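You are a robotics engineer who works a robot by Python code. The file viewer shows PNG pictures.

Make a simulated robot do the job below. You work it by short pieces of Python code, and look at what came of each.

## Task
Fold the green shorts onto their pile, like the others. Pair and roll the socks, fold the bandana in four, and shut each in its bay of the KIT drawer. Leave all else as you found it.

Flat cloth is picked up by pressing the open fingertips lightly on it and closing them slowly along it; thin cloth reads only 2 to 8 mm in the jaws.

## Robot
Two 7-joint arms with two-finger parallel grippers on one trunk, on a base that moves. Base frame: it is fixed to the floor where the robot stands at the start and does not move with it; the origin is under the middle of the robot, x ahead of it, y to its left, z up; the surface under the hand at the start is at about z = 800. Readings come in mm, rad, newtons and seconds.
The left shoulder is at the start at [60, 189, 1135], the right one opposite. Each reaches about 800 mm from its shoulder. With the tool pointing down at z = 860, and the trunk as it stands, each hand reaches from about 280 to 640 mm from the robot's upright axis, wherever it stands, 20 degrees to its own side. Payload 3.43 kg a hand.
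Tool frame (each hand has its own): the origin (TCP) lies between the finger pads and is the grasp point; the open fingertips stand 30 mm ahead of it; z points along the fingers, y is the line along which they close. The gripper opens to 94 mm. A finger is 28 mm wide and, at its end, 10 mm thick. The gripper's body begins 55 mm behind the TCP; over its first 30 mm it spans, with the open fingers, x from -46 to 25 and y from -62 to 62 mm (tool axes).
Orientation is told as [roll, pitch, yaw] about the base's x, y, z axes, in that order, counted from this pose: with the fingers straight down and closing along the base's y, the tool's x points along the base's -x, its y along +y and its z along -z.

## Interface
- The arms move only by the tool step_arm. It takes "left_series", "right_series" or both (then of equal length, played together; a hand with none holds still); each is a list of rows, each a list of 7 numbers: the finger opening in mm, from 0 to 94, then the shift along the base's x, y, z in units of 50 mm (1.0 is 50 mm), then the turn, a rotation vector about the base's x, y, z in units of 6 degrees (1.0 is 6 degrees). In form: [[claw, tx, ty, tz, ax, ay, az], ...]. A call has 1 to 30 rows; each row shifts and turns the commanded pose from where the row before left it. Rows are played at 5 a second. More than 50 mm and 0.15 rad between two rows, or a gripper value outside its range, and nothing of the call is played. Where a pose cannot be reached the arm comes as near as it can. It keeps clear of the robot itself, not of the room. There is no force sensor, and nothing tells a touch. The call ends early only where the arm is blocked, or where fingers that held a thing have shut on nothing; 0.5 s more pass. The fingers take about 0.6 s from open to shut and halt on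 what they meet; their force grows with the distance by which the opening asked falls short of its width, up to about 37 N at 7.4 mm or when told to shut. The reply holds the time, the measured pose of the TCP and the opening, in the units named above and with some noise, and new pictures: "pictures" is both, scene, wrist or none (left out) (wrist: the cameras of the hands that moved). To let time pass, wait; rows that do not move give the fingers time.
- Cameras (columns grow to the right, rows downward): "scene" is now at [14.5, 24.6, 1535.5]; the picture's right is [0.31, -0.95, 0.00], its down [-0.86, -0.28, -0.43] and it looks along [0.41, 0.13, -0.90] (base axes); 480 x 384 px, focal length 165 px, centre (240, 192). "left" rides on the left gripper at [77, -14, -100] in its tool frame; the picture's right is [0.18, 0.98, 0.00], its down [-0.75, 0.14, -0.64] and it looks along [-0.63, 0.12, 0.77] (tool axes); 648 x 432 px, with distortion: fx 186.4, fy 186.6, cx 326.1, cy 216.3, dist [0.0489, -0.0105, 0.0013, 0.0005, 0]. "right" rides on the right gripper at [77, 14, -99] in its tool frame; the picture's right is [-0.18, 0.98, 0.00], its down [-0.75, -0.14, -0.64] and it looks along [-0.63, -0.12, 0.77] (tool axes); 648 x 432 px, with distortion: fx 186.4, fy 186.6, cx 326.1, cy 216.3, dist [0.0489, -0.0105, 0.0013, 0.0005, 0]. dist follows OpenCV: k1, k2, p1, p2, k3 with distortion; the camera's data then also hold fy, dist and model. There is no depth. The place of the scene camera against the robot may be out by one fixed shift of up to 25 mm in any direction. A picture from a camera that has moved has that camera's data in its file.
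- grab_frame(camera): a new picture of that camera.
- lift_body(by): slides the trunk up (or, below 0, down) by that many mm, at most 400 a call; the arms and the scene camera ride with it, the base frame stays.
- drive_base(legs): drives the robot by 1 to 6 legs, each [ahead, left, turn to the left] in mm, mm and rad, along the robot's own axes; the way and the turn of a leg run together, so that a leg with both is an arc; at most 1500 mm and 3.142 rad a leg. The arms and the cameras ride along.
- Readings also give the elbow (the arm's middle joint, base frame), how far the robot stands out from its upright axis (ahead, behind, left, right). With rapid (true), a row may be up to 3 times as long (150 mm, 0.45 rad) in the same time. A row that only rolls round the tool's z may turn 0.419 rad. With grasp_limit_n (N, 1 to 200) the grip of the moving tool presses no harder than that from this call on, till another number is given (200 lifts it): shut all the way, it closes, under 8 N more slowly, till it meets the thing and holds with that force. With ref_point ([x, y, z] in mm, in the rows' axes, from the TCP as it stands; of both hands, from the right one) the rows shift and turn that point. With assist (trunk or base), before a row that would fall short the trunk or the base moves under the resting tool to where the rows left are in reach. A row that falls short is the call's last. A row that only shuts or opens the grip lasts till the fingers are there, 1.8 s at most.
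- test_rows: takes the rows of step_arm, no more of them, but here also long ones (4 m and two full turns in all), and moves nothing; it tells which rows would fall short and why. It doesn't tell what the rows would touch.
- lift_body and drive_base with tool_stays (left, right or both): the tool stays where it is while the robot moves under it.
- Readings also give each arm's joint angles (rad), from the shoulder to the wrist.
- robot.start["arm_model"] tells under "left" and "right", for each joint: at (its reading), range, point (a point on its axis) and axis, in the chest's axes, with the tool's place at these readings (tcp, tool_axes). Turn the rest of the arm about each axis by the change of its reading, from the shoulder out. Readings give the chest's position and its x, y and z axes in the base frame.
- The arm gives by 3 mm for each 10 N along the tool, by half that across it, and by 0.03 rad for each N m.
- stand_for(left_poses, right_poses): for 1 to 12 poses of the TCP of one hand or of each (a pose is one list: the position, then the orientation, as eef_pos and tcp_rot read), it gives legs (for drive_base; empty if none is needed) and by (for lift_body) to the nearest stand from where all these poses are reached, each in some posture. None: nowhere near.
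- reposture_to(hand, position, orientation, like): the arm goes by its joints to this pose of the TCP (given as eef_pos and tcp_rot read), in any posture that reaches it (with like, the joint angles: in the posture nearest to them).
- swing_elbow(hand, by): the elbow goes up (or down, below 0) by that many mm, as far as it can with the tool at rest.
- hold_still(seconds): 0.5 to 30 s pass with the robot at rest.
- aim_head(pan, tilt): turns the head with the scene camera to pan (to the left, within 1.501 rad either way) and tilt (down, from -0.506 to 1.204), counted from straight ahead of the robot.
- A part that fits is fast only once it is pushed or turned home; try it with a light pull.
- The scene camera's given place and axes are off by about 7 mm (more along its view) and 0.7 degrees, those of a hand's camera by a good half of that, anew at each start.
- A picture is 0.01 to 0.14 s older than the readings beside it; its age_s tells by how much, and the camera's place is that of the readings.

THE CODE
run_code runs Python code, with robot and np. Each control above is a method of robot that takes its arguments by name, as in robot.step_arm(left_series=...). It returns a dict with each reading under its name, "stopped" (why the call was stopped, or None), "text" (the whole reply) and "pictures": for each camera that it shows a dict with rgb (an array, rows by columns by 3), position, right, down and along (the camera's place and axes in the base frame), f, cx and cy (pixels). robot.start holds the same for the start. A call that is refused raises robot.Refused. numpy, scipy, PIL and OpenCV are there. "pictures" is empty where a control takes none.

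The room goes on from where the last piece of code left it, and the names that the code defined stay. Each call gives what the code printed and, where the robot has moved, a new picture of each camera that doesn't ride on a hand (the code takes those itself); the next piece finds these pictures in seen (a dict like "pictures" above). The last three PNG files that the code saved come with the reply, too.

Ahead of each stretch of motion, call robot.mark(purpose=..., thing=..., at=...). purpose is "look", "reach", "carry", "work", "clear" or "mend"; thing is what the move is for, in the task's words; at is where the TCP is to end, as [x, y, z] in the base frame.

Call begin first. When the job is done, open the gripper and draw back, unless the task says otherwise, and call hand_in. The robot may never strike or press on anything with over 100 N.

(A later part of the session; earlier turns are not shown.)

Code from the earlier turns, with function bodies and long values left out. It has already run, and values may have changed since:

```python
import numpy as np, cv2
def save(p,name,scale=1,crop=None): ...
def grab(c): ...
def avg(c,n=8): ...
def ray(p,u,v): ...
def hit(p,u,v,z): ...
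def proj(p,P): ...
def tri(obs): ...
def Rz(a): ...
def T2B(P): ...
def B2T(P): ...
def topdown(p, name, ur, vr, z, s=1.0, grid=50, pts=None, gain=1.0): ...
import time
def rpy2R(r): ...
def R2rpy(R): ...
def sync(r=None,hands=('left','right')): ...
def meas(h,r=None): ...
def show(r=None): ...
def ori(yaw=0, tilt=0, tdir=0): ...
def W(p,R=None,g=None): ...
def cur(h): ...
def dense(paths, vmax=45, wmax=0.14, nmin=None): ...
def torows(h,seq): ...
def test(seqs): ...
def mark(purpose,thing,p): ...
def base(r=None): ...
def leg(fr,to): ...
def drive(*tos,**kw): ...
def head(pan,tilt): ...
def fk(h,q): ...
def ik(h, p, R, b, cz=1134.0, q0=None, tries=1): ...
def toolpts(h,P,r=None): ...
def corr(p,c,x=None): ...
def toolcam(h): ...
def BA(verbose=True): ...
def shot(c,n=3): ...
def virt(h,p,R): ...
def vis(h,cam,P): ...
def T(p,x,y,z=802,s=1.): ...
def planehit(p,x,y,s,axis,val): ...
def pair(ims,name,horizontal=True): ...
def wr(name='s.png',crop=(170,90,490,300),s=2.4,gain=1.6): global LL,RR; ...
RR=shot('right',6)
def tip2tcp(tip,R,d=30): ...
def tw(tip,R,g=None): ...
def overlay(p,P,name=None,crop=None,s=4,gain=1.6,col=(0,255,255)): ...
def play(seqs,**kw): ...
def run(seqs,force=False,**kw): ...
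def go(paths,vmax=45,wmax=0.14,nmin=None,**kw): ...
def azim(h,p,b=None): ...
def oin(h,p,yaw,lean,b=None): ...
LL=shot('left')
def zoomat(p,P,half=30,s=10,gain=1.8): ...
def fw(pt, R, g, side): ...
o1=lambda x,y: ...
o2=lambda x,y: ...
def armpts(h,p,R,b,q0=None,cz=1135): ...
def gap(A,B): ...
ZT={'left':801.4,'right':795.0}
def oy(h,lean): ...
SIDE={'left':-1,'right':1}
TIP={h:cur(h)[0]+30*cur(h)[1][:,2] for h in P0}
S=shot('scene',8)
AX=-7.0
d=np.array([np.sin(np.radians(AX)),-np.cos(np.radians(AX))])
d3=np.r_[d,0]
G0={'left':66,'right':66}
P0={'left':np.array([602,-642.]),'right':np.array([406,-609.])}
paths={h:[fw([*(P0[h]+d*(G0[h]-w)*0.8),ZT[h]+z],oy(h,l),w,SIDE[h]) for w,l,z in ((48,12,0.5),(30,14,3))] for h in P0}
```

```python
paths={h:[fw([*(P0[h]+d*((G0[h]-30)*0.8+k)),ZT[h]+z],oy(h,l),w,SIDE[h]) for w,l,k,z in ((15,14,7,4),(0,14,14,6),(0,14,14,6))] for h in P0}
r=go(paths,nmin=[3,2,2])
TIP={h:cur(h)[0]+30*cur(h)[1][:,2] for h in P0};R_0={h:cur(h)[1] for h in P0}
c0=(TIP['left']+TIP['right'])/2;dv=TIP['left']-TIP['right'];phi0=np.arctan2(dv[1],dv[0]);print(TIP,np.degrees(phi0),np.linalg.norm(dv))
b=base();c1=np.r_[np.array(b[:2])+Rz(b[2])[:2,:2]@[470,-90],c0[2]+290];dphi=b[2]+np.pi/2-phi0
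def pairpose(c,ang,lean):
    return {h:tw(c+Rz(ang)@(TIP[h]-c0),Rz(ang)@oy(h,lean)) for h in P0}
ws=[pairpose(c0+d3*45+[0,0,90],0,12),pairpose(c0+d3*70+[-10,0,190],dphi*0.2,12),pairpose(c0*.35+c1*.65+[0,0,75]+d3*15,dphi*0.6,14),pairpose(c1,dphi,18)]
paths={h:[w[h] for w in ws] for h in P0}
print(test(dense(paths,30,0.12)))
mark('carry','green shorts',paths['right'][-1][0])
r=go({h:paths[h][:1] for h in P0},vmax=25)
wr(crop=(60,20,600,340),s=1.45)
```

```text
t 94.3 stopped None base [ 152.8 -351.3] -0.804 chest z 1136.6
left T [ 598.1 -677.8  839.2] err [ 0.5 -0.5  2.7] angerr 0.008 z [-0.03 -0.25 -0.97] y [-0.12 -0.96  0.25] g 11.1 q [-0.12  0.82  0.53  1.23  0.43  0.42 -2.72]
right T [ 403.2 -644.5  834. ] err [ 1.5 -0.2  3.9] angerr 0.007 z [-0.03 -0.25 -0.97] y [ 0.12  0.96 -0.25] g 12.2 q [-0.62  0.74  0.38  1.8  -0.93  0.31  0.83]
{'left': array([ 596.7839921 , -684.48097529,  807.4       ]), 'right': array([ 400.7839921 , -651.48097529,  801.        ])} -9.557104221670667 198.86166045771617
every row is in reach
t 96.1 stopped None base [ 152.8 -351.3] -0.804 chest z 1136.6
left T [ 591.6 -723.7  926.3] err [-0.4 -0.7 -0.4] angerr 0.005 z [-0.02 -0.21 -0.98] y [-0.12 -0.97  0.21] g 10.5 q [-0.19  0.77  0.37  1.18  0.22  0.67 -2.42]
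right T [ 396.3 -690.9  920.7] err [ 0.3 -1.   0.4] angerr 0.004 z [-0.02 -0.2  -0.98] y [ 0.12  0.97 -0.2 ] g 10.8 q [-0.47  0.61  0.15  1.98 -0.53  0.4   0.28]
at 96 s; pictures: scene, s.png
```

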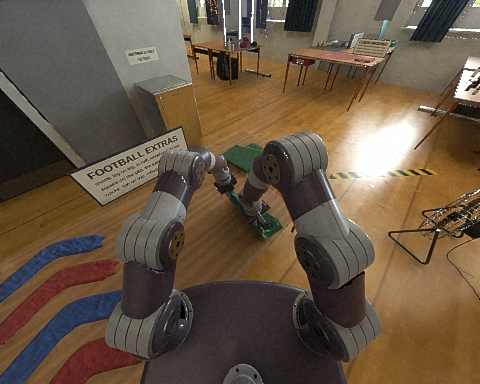

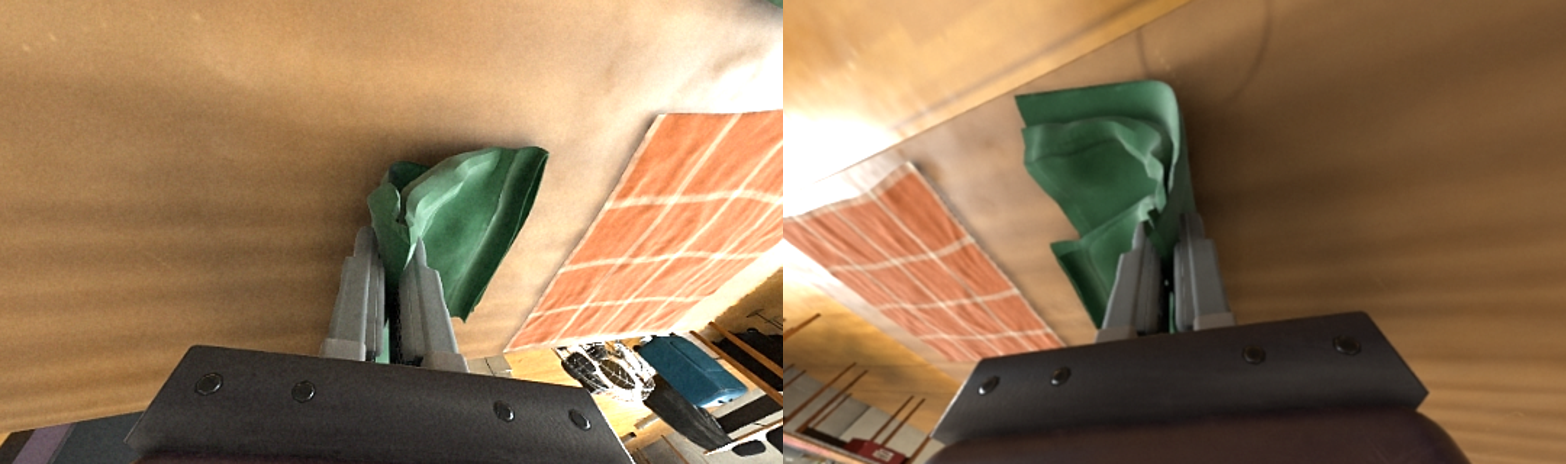

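```python
r=go({h:paths[h][1:] for h in P0},vmax=30,wmax=0.12)
S=shot('scene');overlay(S,None,'s2.png',(120,90,380,300),4,1.6)
wr(crop=(60,20,600,340),s=1.45)
```

```text
t 99.3 stopped None base [ 152.8 -351.3] -0.804 chest z 1136.5
left T [ 478.  -679.5 1126.3] err [-0.9 -2.6  0.4] angerr 0.001 z [ 0.22 -0.21 -0.95] y [ 0.69 -0.65  0.31] g 10.3 q [-0.5   0.15  0.33  1.58 -0.22  0.82 -0.9 ]
right T [ 336.5 -816.2 1119. ] err [ 0.7 -1.5 -0.5] angerr 0.006 z [ 0.23 -0.21 -0.95] y [-0.69  0.65 -0.31] g 8.4 q [ 0.    0.23 -0.08  2.03  0.04  0.64 -1.65]
at 102 s; pictures: scene, s2.png, s.png
```

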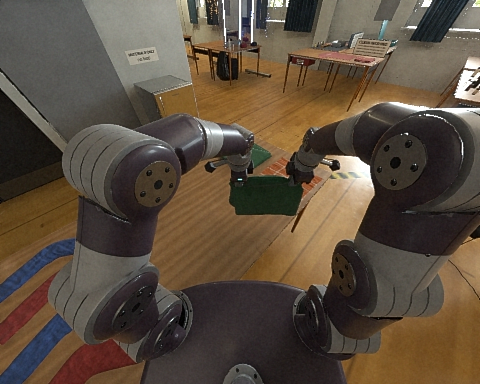

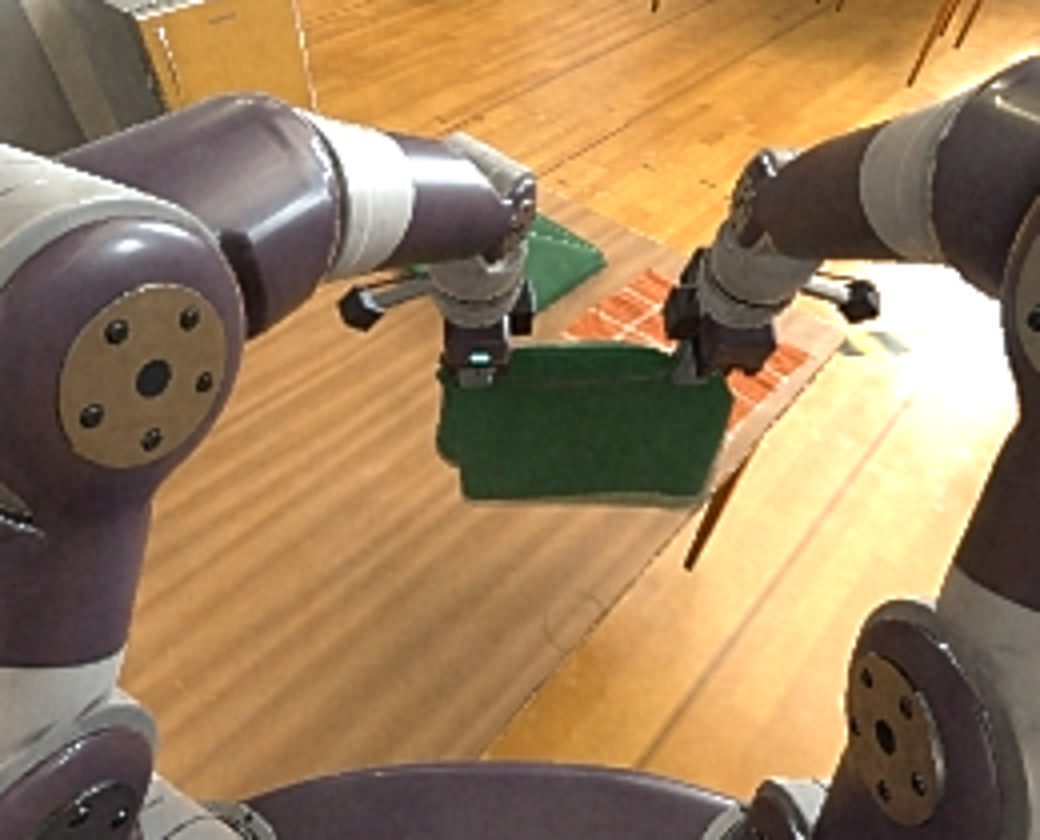

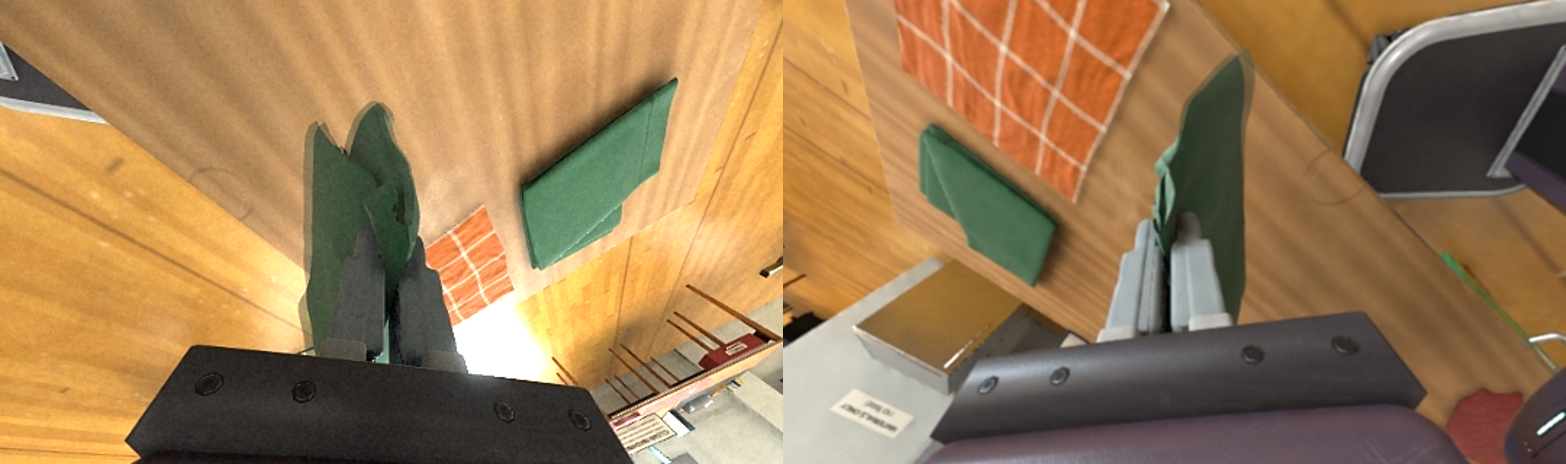

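```python
b=base()
def rel(P): return (Rz(-b[2])@(np.array(P)-[b[0],b[1],0])).round()
for z in (100,150,200,250):
    print(z,[rel(planehit(RR,60+(x-783)/1.45,20+y/1.45,1,2,z)) for x,y in [(1550,0),(1440,15),(1365,75),(1345,150),(1500,176)]],[rel(planehit(LL,60+x/1.45,20+y/1.45,1,2,z)) for x,y in [(0,105),(105,124)]])
```

```text
100 [array([ -98., -200.,  100.]), array([  97., -207.,  100.]), array([ 221., -109.,  100.]), array([221.,  87., 100.]), array([-198.,  193.,  100.])] [array([-209., -231.,  100.]), array([ -10., -239.,  100.])]
150 [array([ -75., -203.,  150.]), array([ 112., -209.,  150.]), array([ 230., -116.,  150.]), array([230.,  71., 150.]), array([-169.,  172.,  150.])] [array([-181., -217.,  150.]), array([   9., -225.,  150.])]
200 [array([ -51., -206.,  200.]), array([ 127., -212.,  200.]), array([ 240., -123.,  200.]), array([239.,  55., 200.]), array([-141.,  151.,  200.])] [array([-153., -203.,  200.]), array([  28., -210.,  200.])]
250 [array([ -28., -209.,  250.]), array([ 141., -215.,  250.]), array([ 249., -130.,  250.]), array([248.,  39., 250.]), array([-113.,  131.,  250.])] [array([-124., -189.,  250.]), array([  48., -196.,  250.])]
at 102 s; pictures: none, as the robot has not moved
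```

```python
mark('carry','green shorts',[760,-1185,1120])
r=drive((290,-990,0))
time.sleep(1.5)
S=shot('scene');overlay(S,None,'s2.png',(120,90,380,300),4,1.6)
wr(crop=(0,0,648,340),s=1.2)
pair([topdown(LL,None,(640,1040),(-1320,-920),819,1.9,20,gain=1.8),topdown(RR,None,(640,1040),(-1320,-920),819,1.9,20,gain=1.8)],'l.png')
```

```text
t 106.4 stopped None base [  298.8 -1002.6] 0.014 chest z 1136.5
left T [ 761.5 -983.5 1126.2] err [0. 0. 0.] angerr 0.0 z [ 0.31  0.02 -0.95] y [0.95 0.06 0.31] g 10.3 q [-0.5   0.15  0.33  1.58 -0.22  0.82 -0.9 ]
right T [  766.1 -1180.9  1118.6] err [0. 0. 0.] angerr 0.0 z [ 0.31  0.03 -0.95] y [-0.95 -0.06 -0.31] g 8.1 q [ 0.01  0.23 -0.08  2.03  0.04  0.64 -1.65]
at 109 s; pictures: scene, s2.png, s.png, l.png
```

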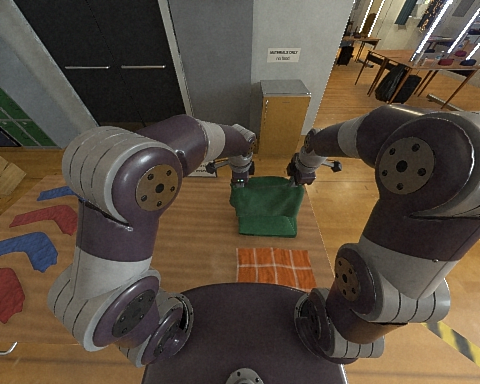

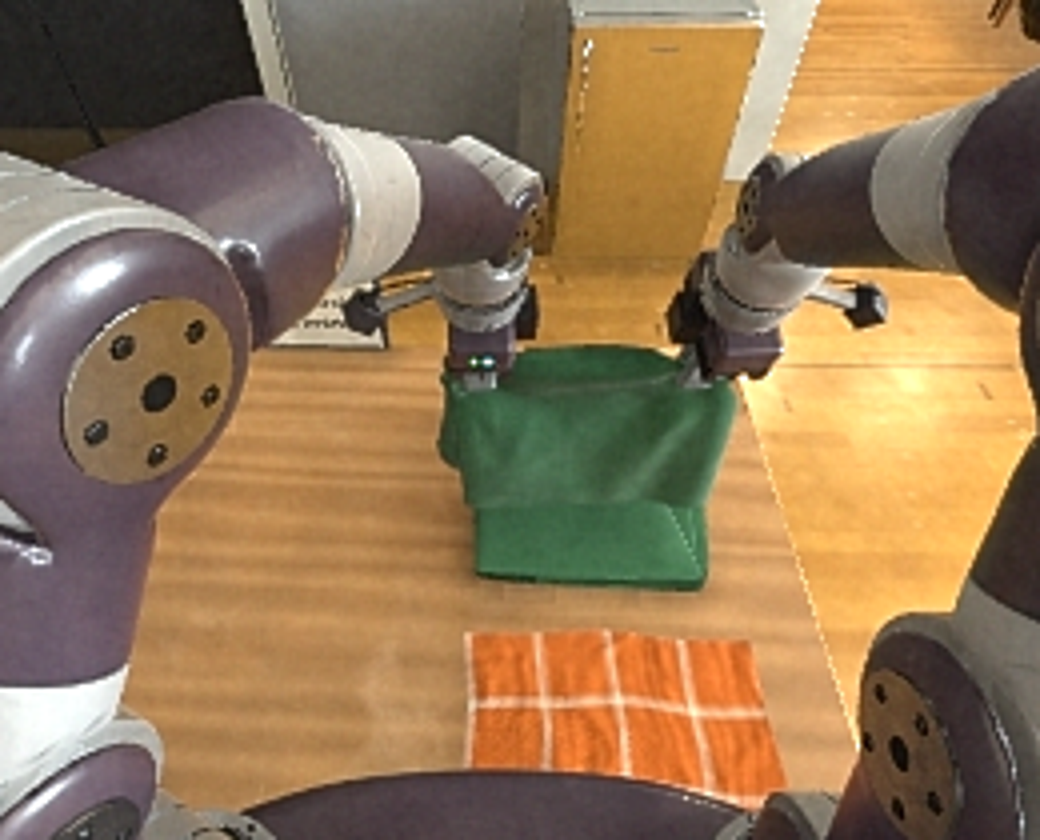

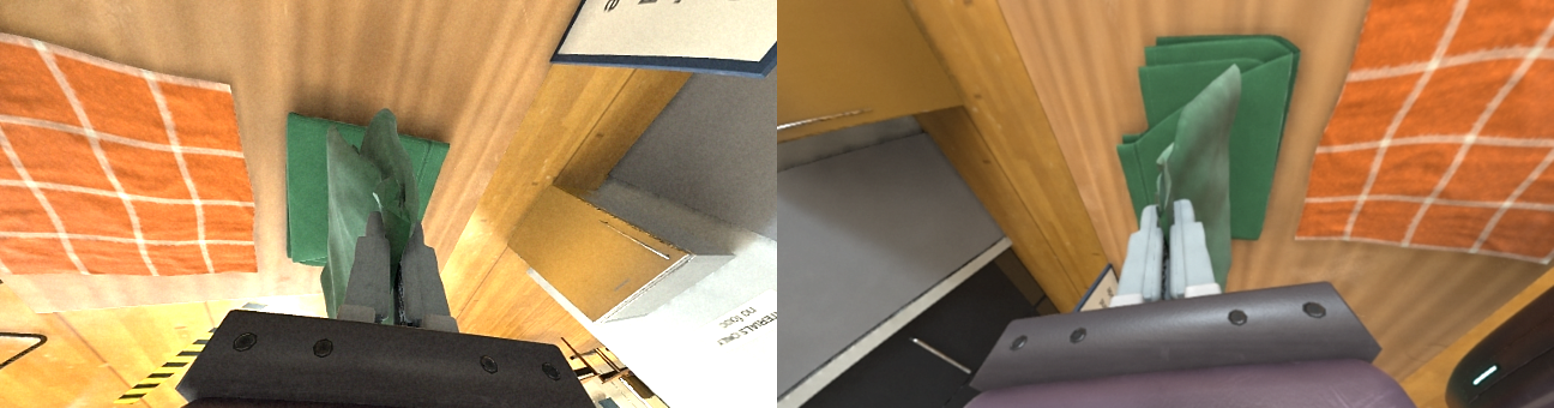

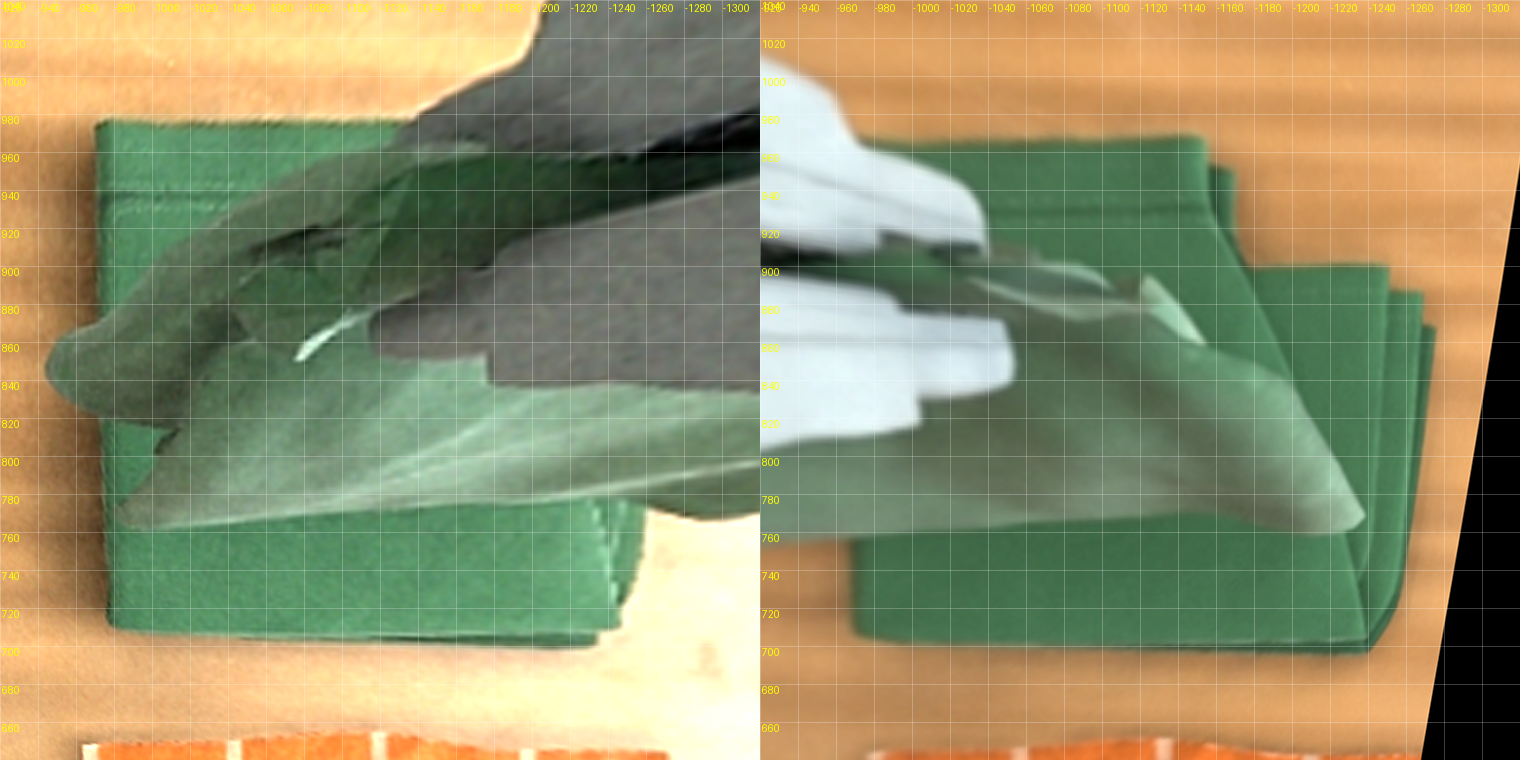

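```python
TP={h:cur(h)[0]+30*cur(h)[1][:,2] for h in P0};print(TP)
def lay(u,v,z,lean,phi=85.5):
    a=np.radians(phi);e=np.array([np.cos(a),np.sin(a),0])*198.5/2;ang=a-phi0
    return {'left':tw(np.array([u,v,z+3.2])+e,Rz(ang)@oy('left',lean)),'right':tw(np.array([u,v,z-3.2])-e,Rz(ang)@oy('right',lean))}
for l in (28,32,36,40):
    ws=[lay(880,-1100,1095,l-4,87),lay(935,-1104,1068,l)]
    paths={h:[w[h] for w in ws] for h in P0};t=test(dense(paths,22));print(l,t)
    if t.startswith('every'):break
mark('carry','green shorts',paths['right'][-1][0])
r=go(paths,vmax=[22,14])
time.sleep(1)
S=shot('scene');overlay(S,None,'s2.png',(160,110,360,280),5,1.6)
wr(crop=(0,0,648,340),s=1.2)
pair([topdown(LL,None,(640,1040),(-1320,-920),819,1.9,20,gain=1.8),topdown(RR,None,(640,1040),(-1320,-920),819,1.9,20,gain=1.8)],'l.png')
```

```text
{'left': array([ 770.67709948, -982.86138546, 1097.64835355]), 'right': array([  775.39083068, -1180.08744015,  1090.08577382])}
28 every row is in reach
t 112.2 stopped None base [  298.9 -1002.7] 0.014 chest z 1136.5
left T [  928.3 -1006.1  1097.9] err [-0.4 -1.5  0.2] angerr 0.003 z [ 0.47 -0.02 -0.88] y [ 0.88 -0.03  0.47] g 10.0 q [-0.4   0.67  0.2   1.04 -0.23  0.78 -1.1 ]
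right T [  912.1 -1201.8  1091.3] err [-1.   0.6  0. ] angerr 0.003 z [ 0.47 -0.01 -0.88] y [-0.88  0.03 -0.47] g 8.1 q [ 0.04  0.61 -0.08  1.6  -0.01  0.53 -1.55]
at 115 s; pictures: scene, s2.png, s.png, l.png
```

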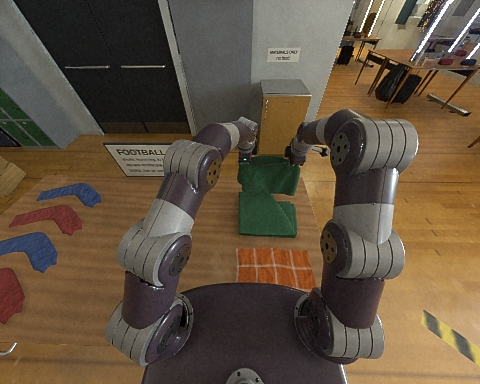

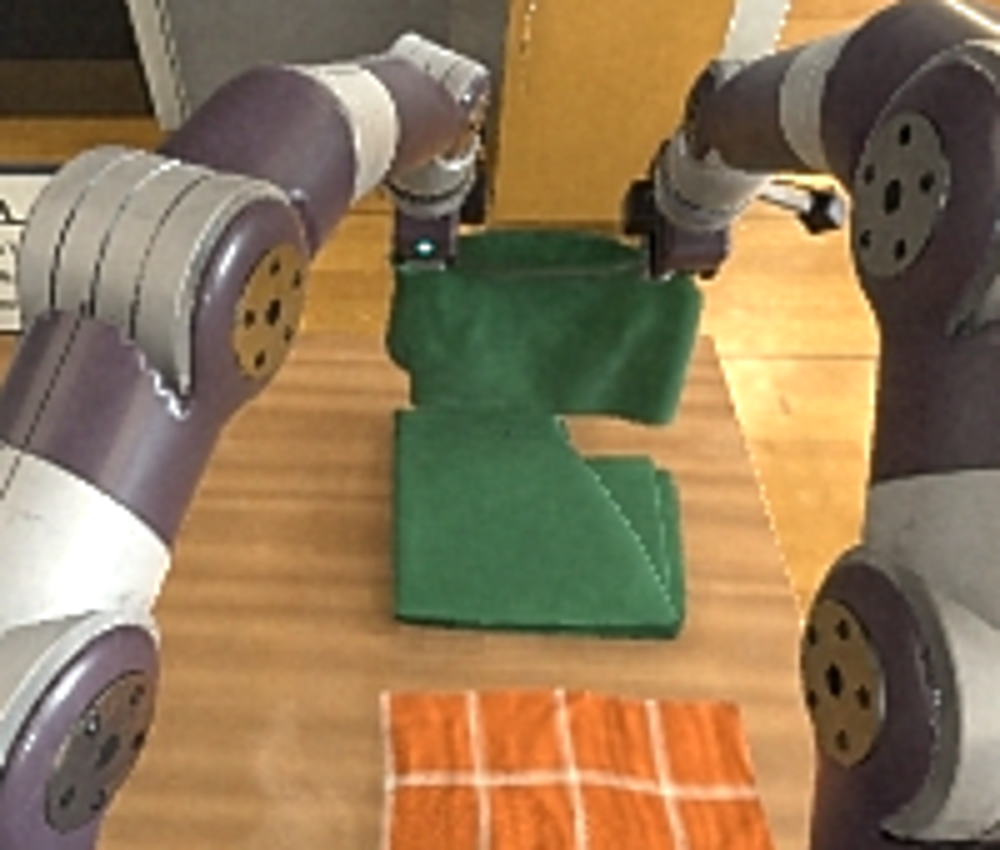

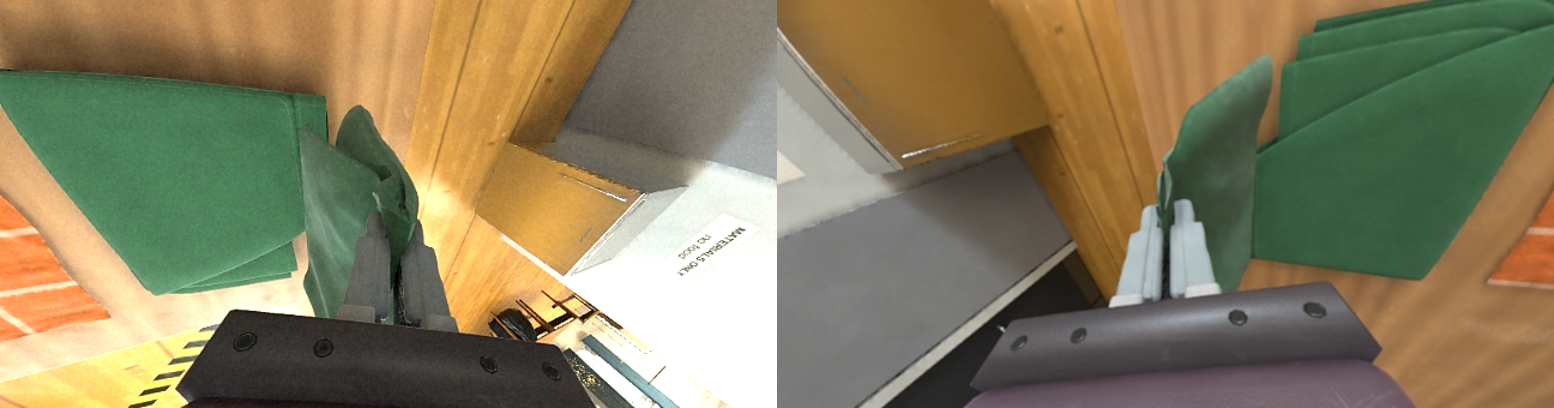

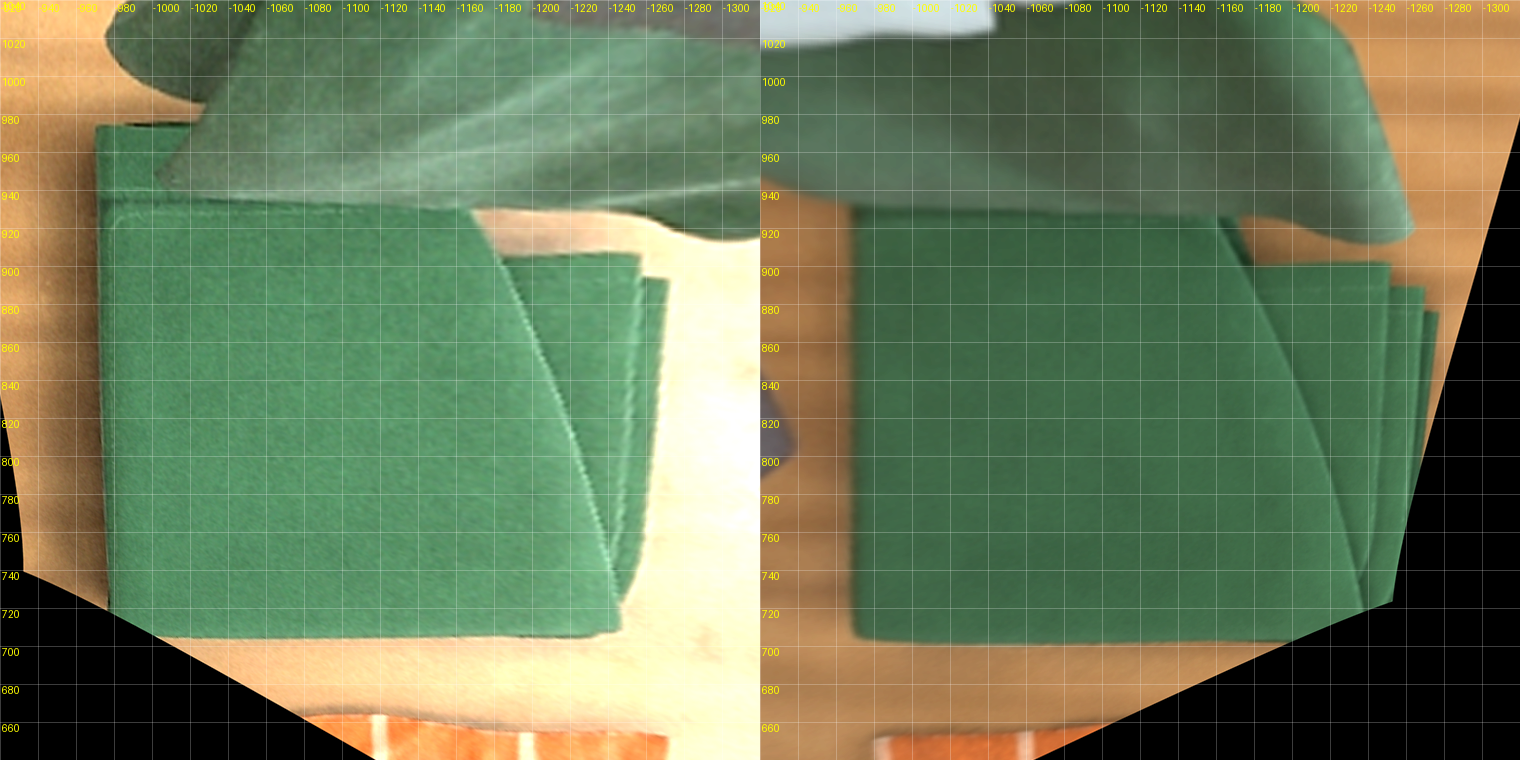

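```python
ws=[lay(898,-1103,1025,26),lay(815,-1103,935,22)]
paths={h:[w[h] for w in ws] for h in P0}
mark('carry','green shorts',lay(735,-1103,835,12)['right'][0])
r=go(paths,vmax=16)
S=shot('scene');overlay(S,None,'s2.png',(160,110,360,280),5,1.6)
wr(crop=(0,0,648,340),s=1.2)
pair([topdown(LL,None,(640,1040),(-1320,-920),825,1.9,20,gain=1.8),topdown(RR,None,(640,1040),(-1320,-920),825,1.9,20,gain=1.8)],'l.png')
```

```text
t 117.3 stopped None base [  298.9 -1002.7] 0.014 chest z 1136.6
left T [  811.  -1004.6   967.6] err [-0.6 -0.9  1.6] angerr 0.008 z [ 0.38 -0.01 -0.93] y [ 0.92 -0.03  0.38] g 10.0 q [-0.49  0.44  0.54  1.46 -0.44  0.38 -0.75]
right T [  796.2 -1200.8   960.9] err [0.2 0.7 1.3] angerr 0.008 z [ 0.38 -0.01 -0.92] y [-0.92  0.03 -0.38] g 8.1 q [ 0.04  0.5   0.17  2.02 -0.    0.06 -1.56]
at 118 s; pictures: scene, s2.png, s.png, l.png
```

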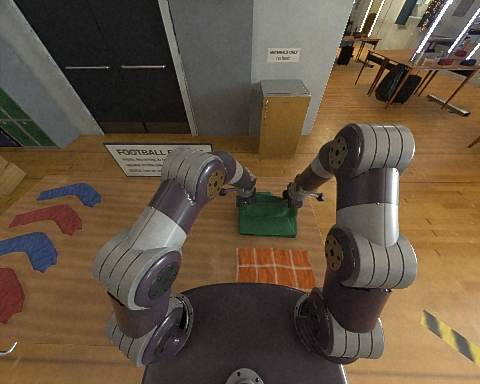

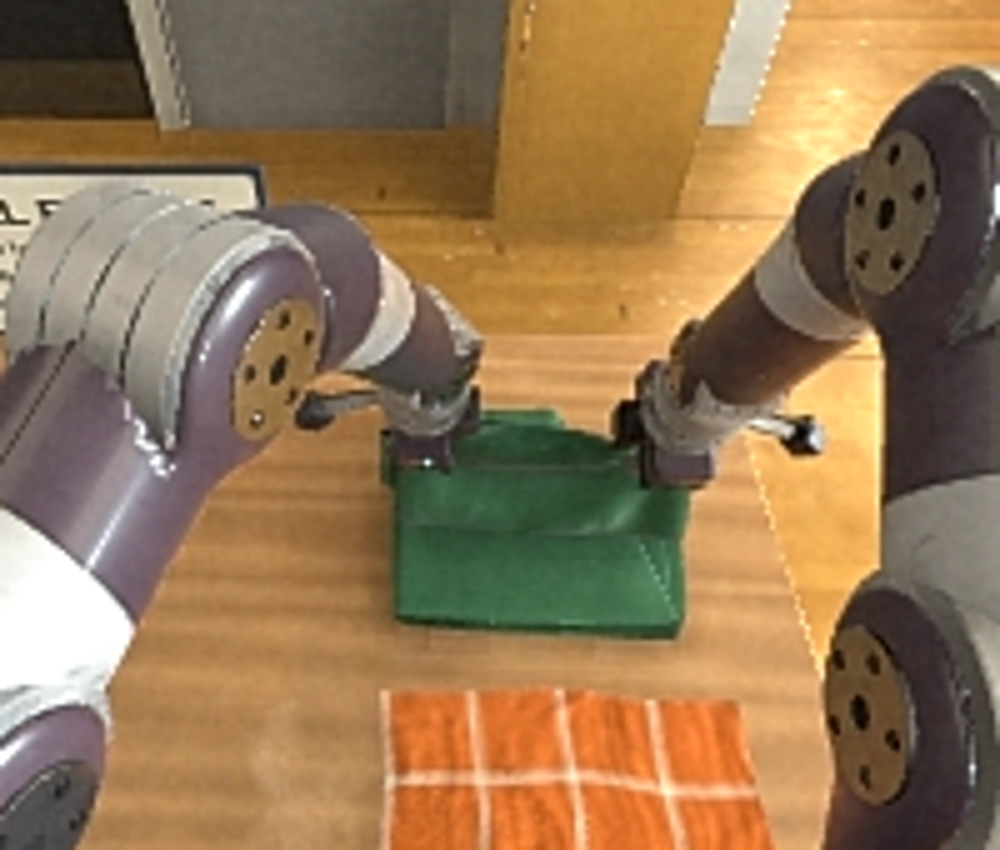

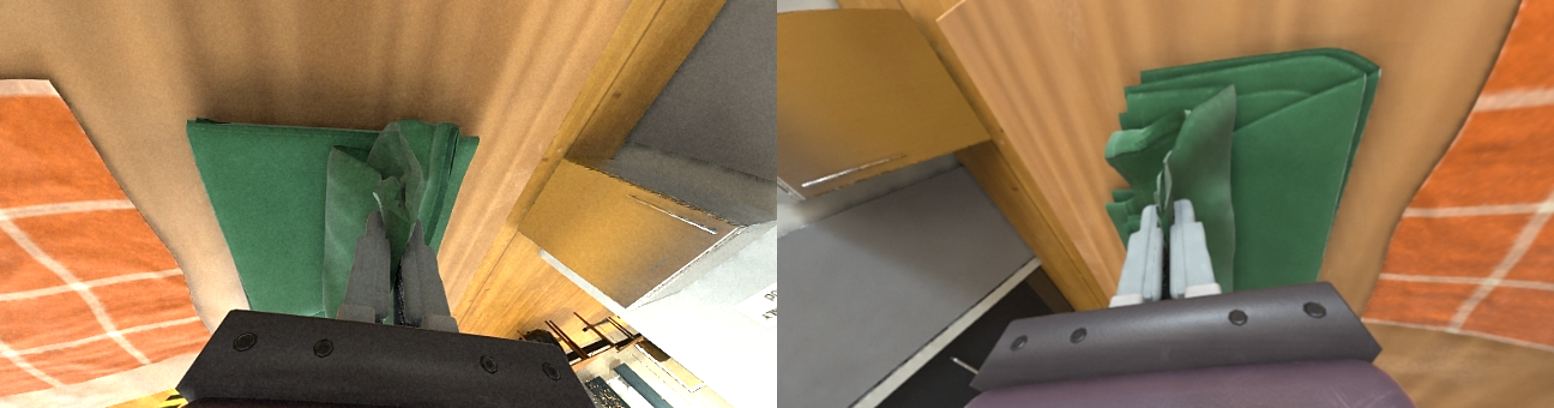

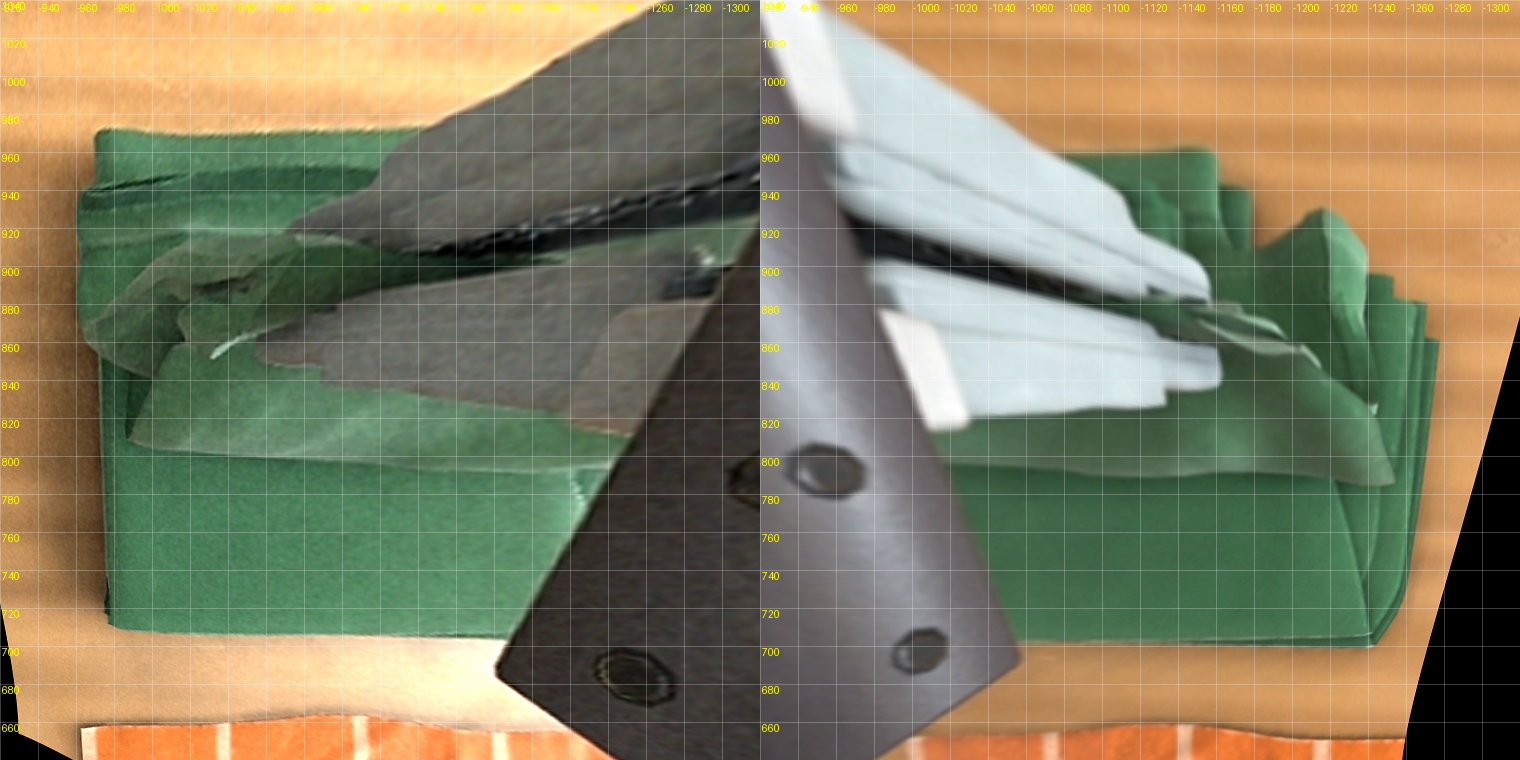

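```python
ws=[lay(770,-1104,880,15),lay(733,-1105,836,9)]
paths={h:[w[h] for w in ws] for h in P0}
r=go(paths,vmax=14)
S=shot('scene');overlay(S,None,'s2.png',(160,110,360,280),5,1.6)
wr(crop=(0,0,648,340),s=1.2)
pair([topdown(LL,None,(640,1040),(-1320,-920),828,1.9,20,gain=1.8),topdown(RR,None,(640,1040),(-1320,-920),825,1.9,20,gain=1.8)],'l.png')
```

```text
t 119.8 stopped None base [  298.9 -1002.7] 0.014 chest z 1136.7
left T [  735.9 -1006.6   871.3] err [-0.2 -0.7  2.5] angerr 0.012 z [ 0.16 -0.01 -0.99] y [ 0.99 -0.03  0.17] g 10.0 q [-0.53  0.56  0.6   1.53 -0.24  0.31 -0.87]
right T [  721.3 -1201.7   865.6] err [0.7 2.  3.2] angerr 0.012 z [ 0.17 -0.01 -0.99] y [-0.99  0.03 -0.17] g 8.1 q [ 0.05  0.65  0.29  2.04 -0.03 -0.01 -1.54]
at 121 s; pictures: scene, s2.png, s.png, l.png
```

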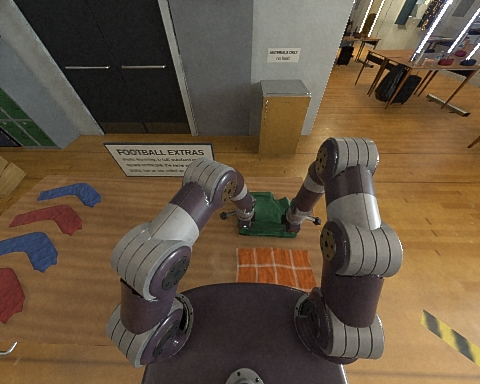

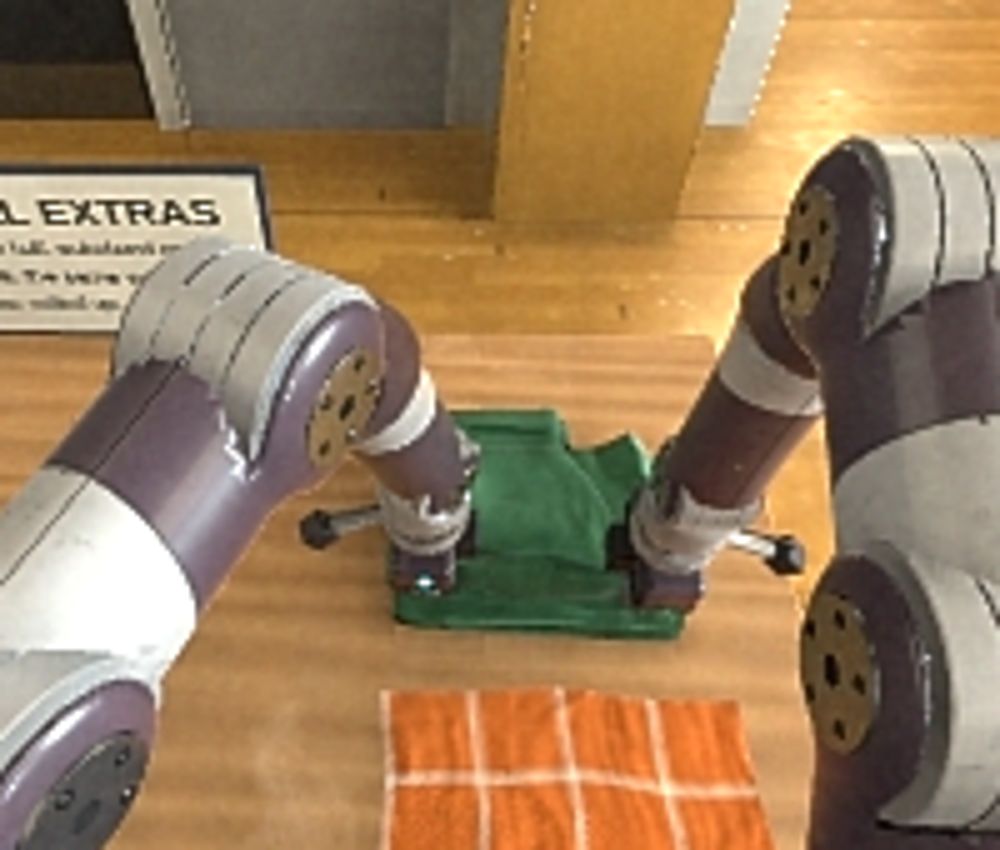

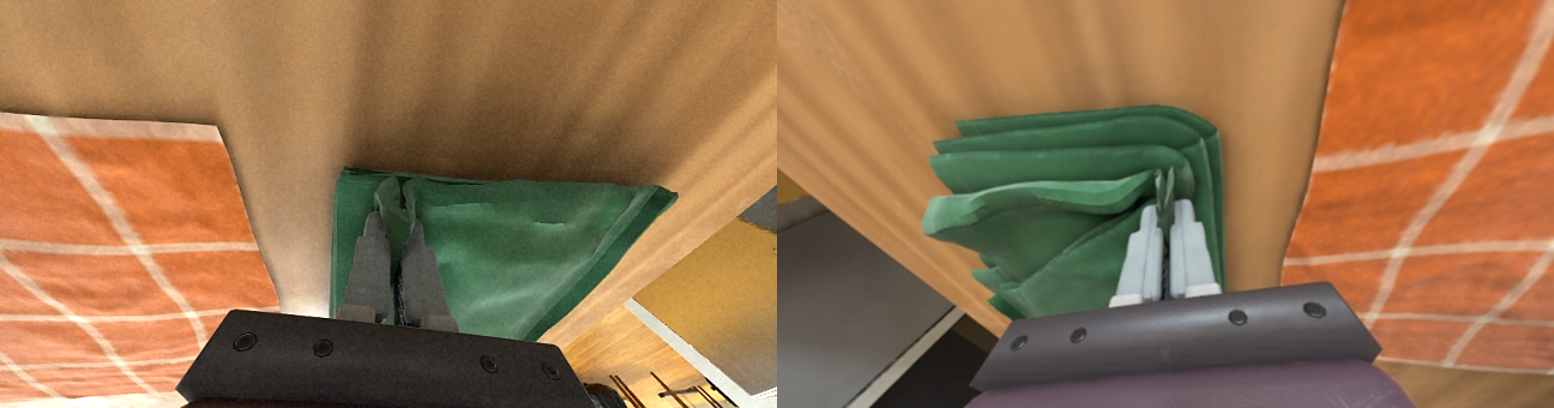

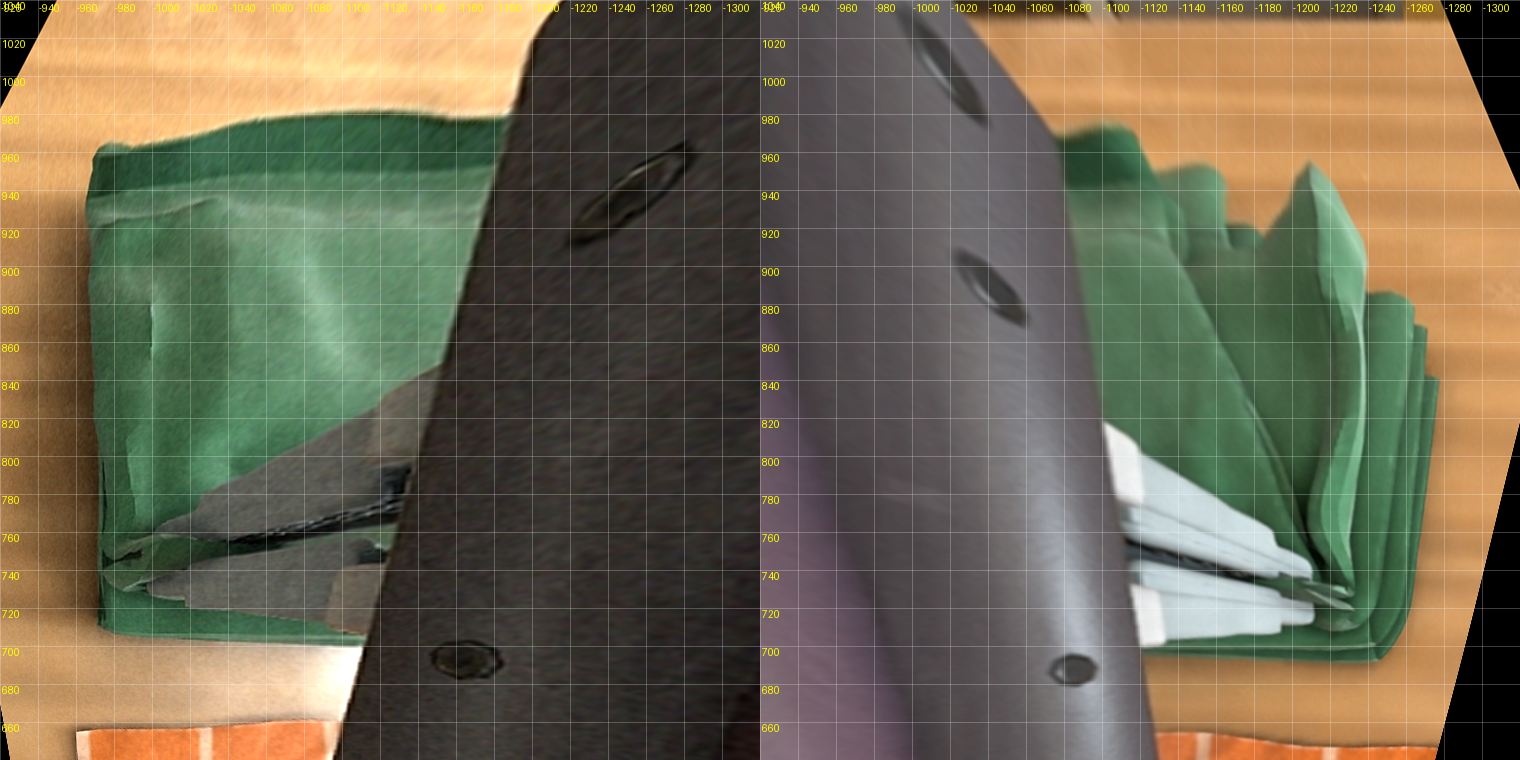

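```python
def setg(w,g): return {h:W(w[h][0],w[h][1],g) for h in w}
ws=[setg(lay(716,-1105,842,6),44),setg(lay(695,-1105,846,3),50),setg(lay(690,-1105,880,0),56)]
paths={h:[w[h] for w in ws] for h in P0}
paths['left'].append(W([720,-930,990],ori(-80),60));paths['right'].append(W([720,-1250,990],ori(80),60))
mark('clear','green shorts',paths['right'][-1][0])
r=go(paths,vmax=[10,10,25,40],nmin=[3,2,2,2])
S=shot('scene',8);topdown(S,'s2.png',(600,1080),(-1380,-880),828,2,50,gain=1.8)
wr(crop=(0,0,648,340),s=1.2)
pair([topdown(LL,None,(640,1040),(-1320,-920),830,1.9,20,gain=1.8),topdown(RR,None,(640,1040),(-1320,-920),825,1.9,20,gain=1.8)],'l.png')
```

```text
t 124.3 stopped None base [  298.9 -1002.7] 0.014 chest z 1136.5
left T [ 719.3 -928.7  990.4] err [-0.7  1.3  0.4] angerr 0.004 z [-0.  0. -1.] y [ 0.98  0.18 -0.  ] g 60.2 q [-0.33  0.3   0.45  1.7   0.    0.7  -1.08]
right T [  719.  -1248.1   990.4] err [-1.   1.9  0.4] angerr 0.002 z [ 0.  0. -1.] y [-0.98  0.17  0.  ] g 60.2 q [ 0.18  0.43  0.1   2.01  0.    0.6  -1.56]
at 124 s; pictures: scene, s2.png, s.png, l.png
```

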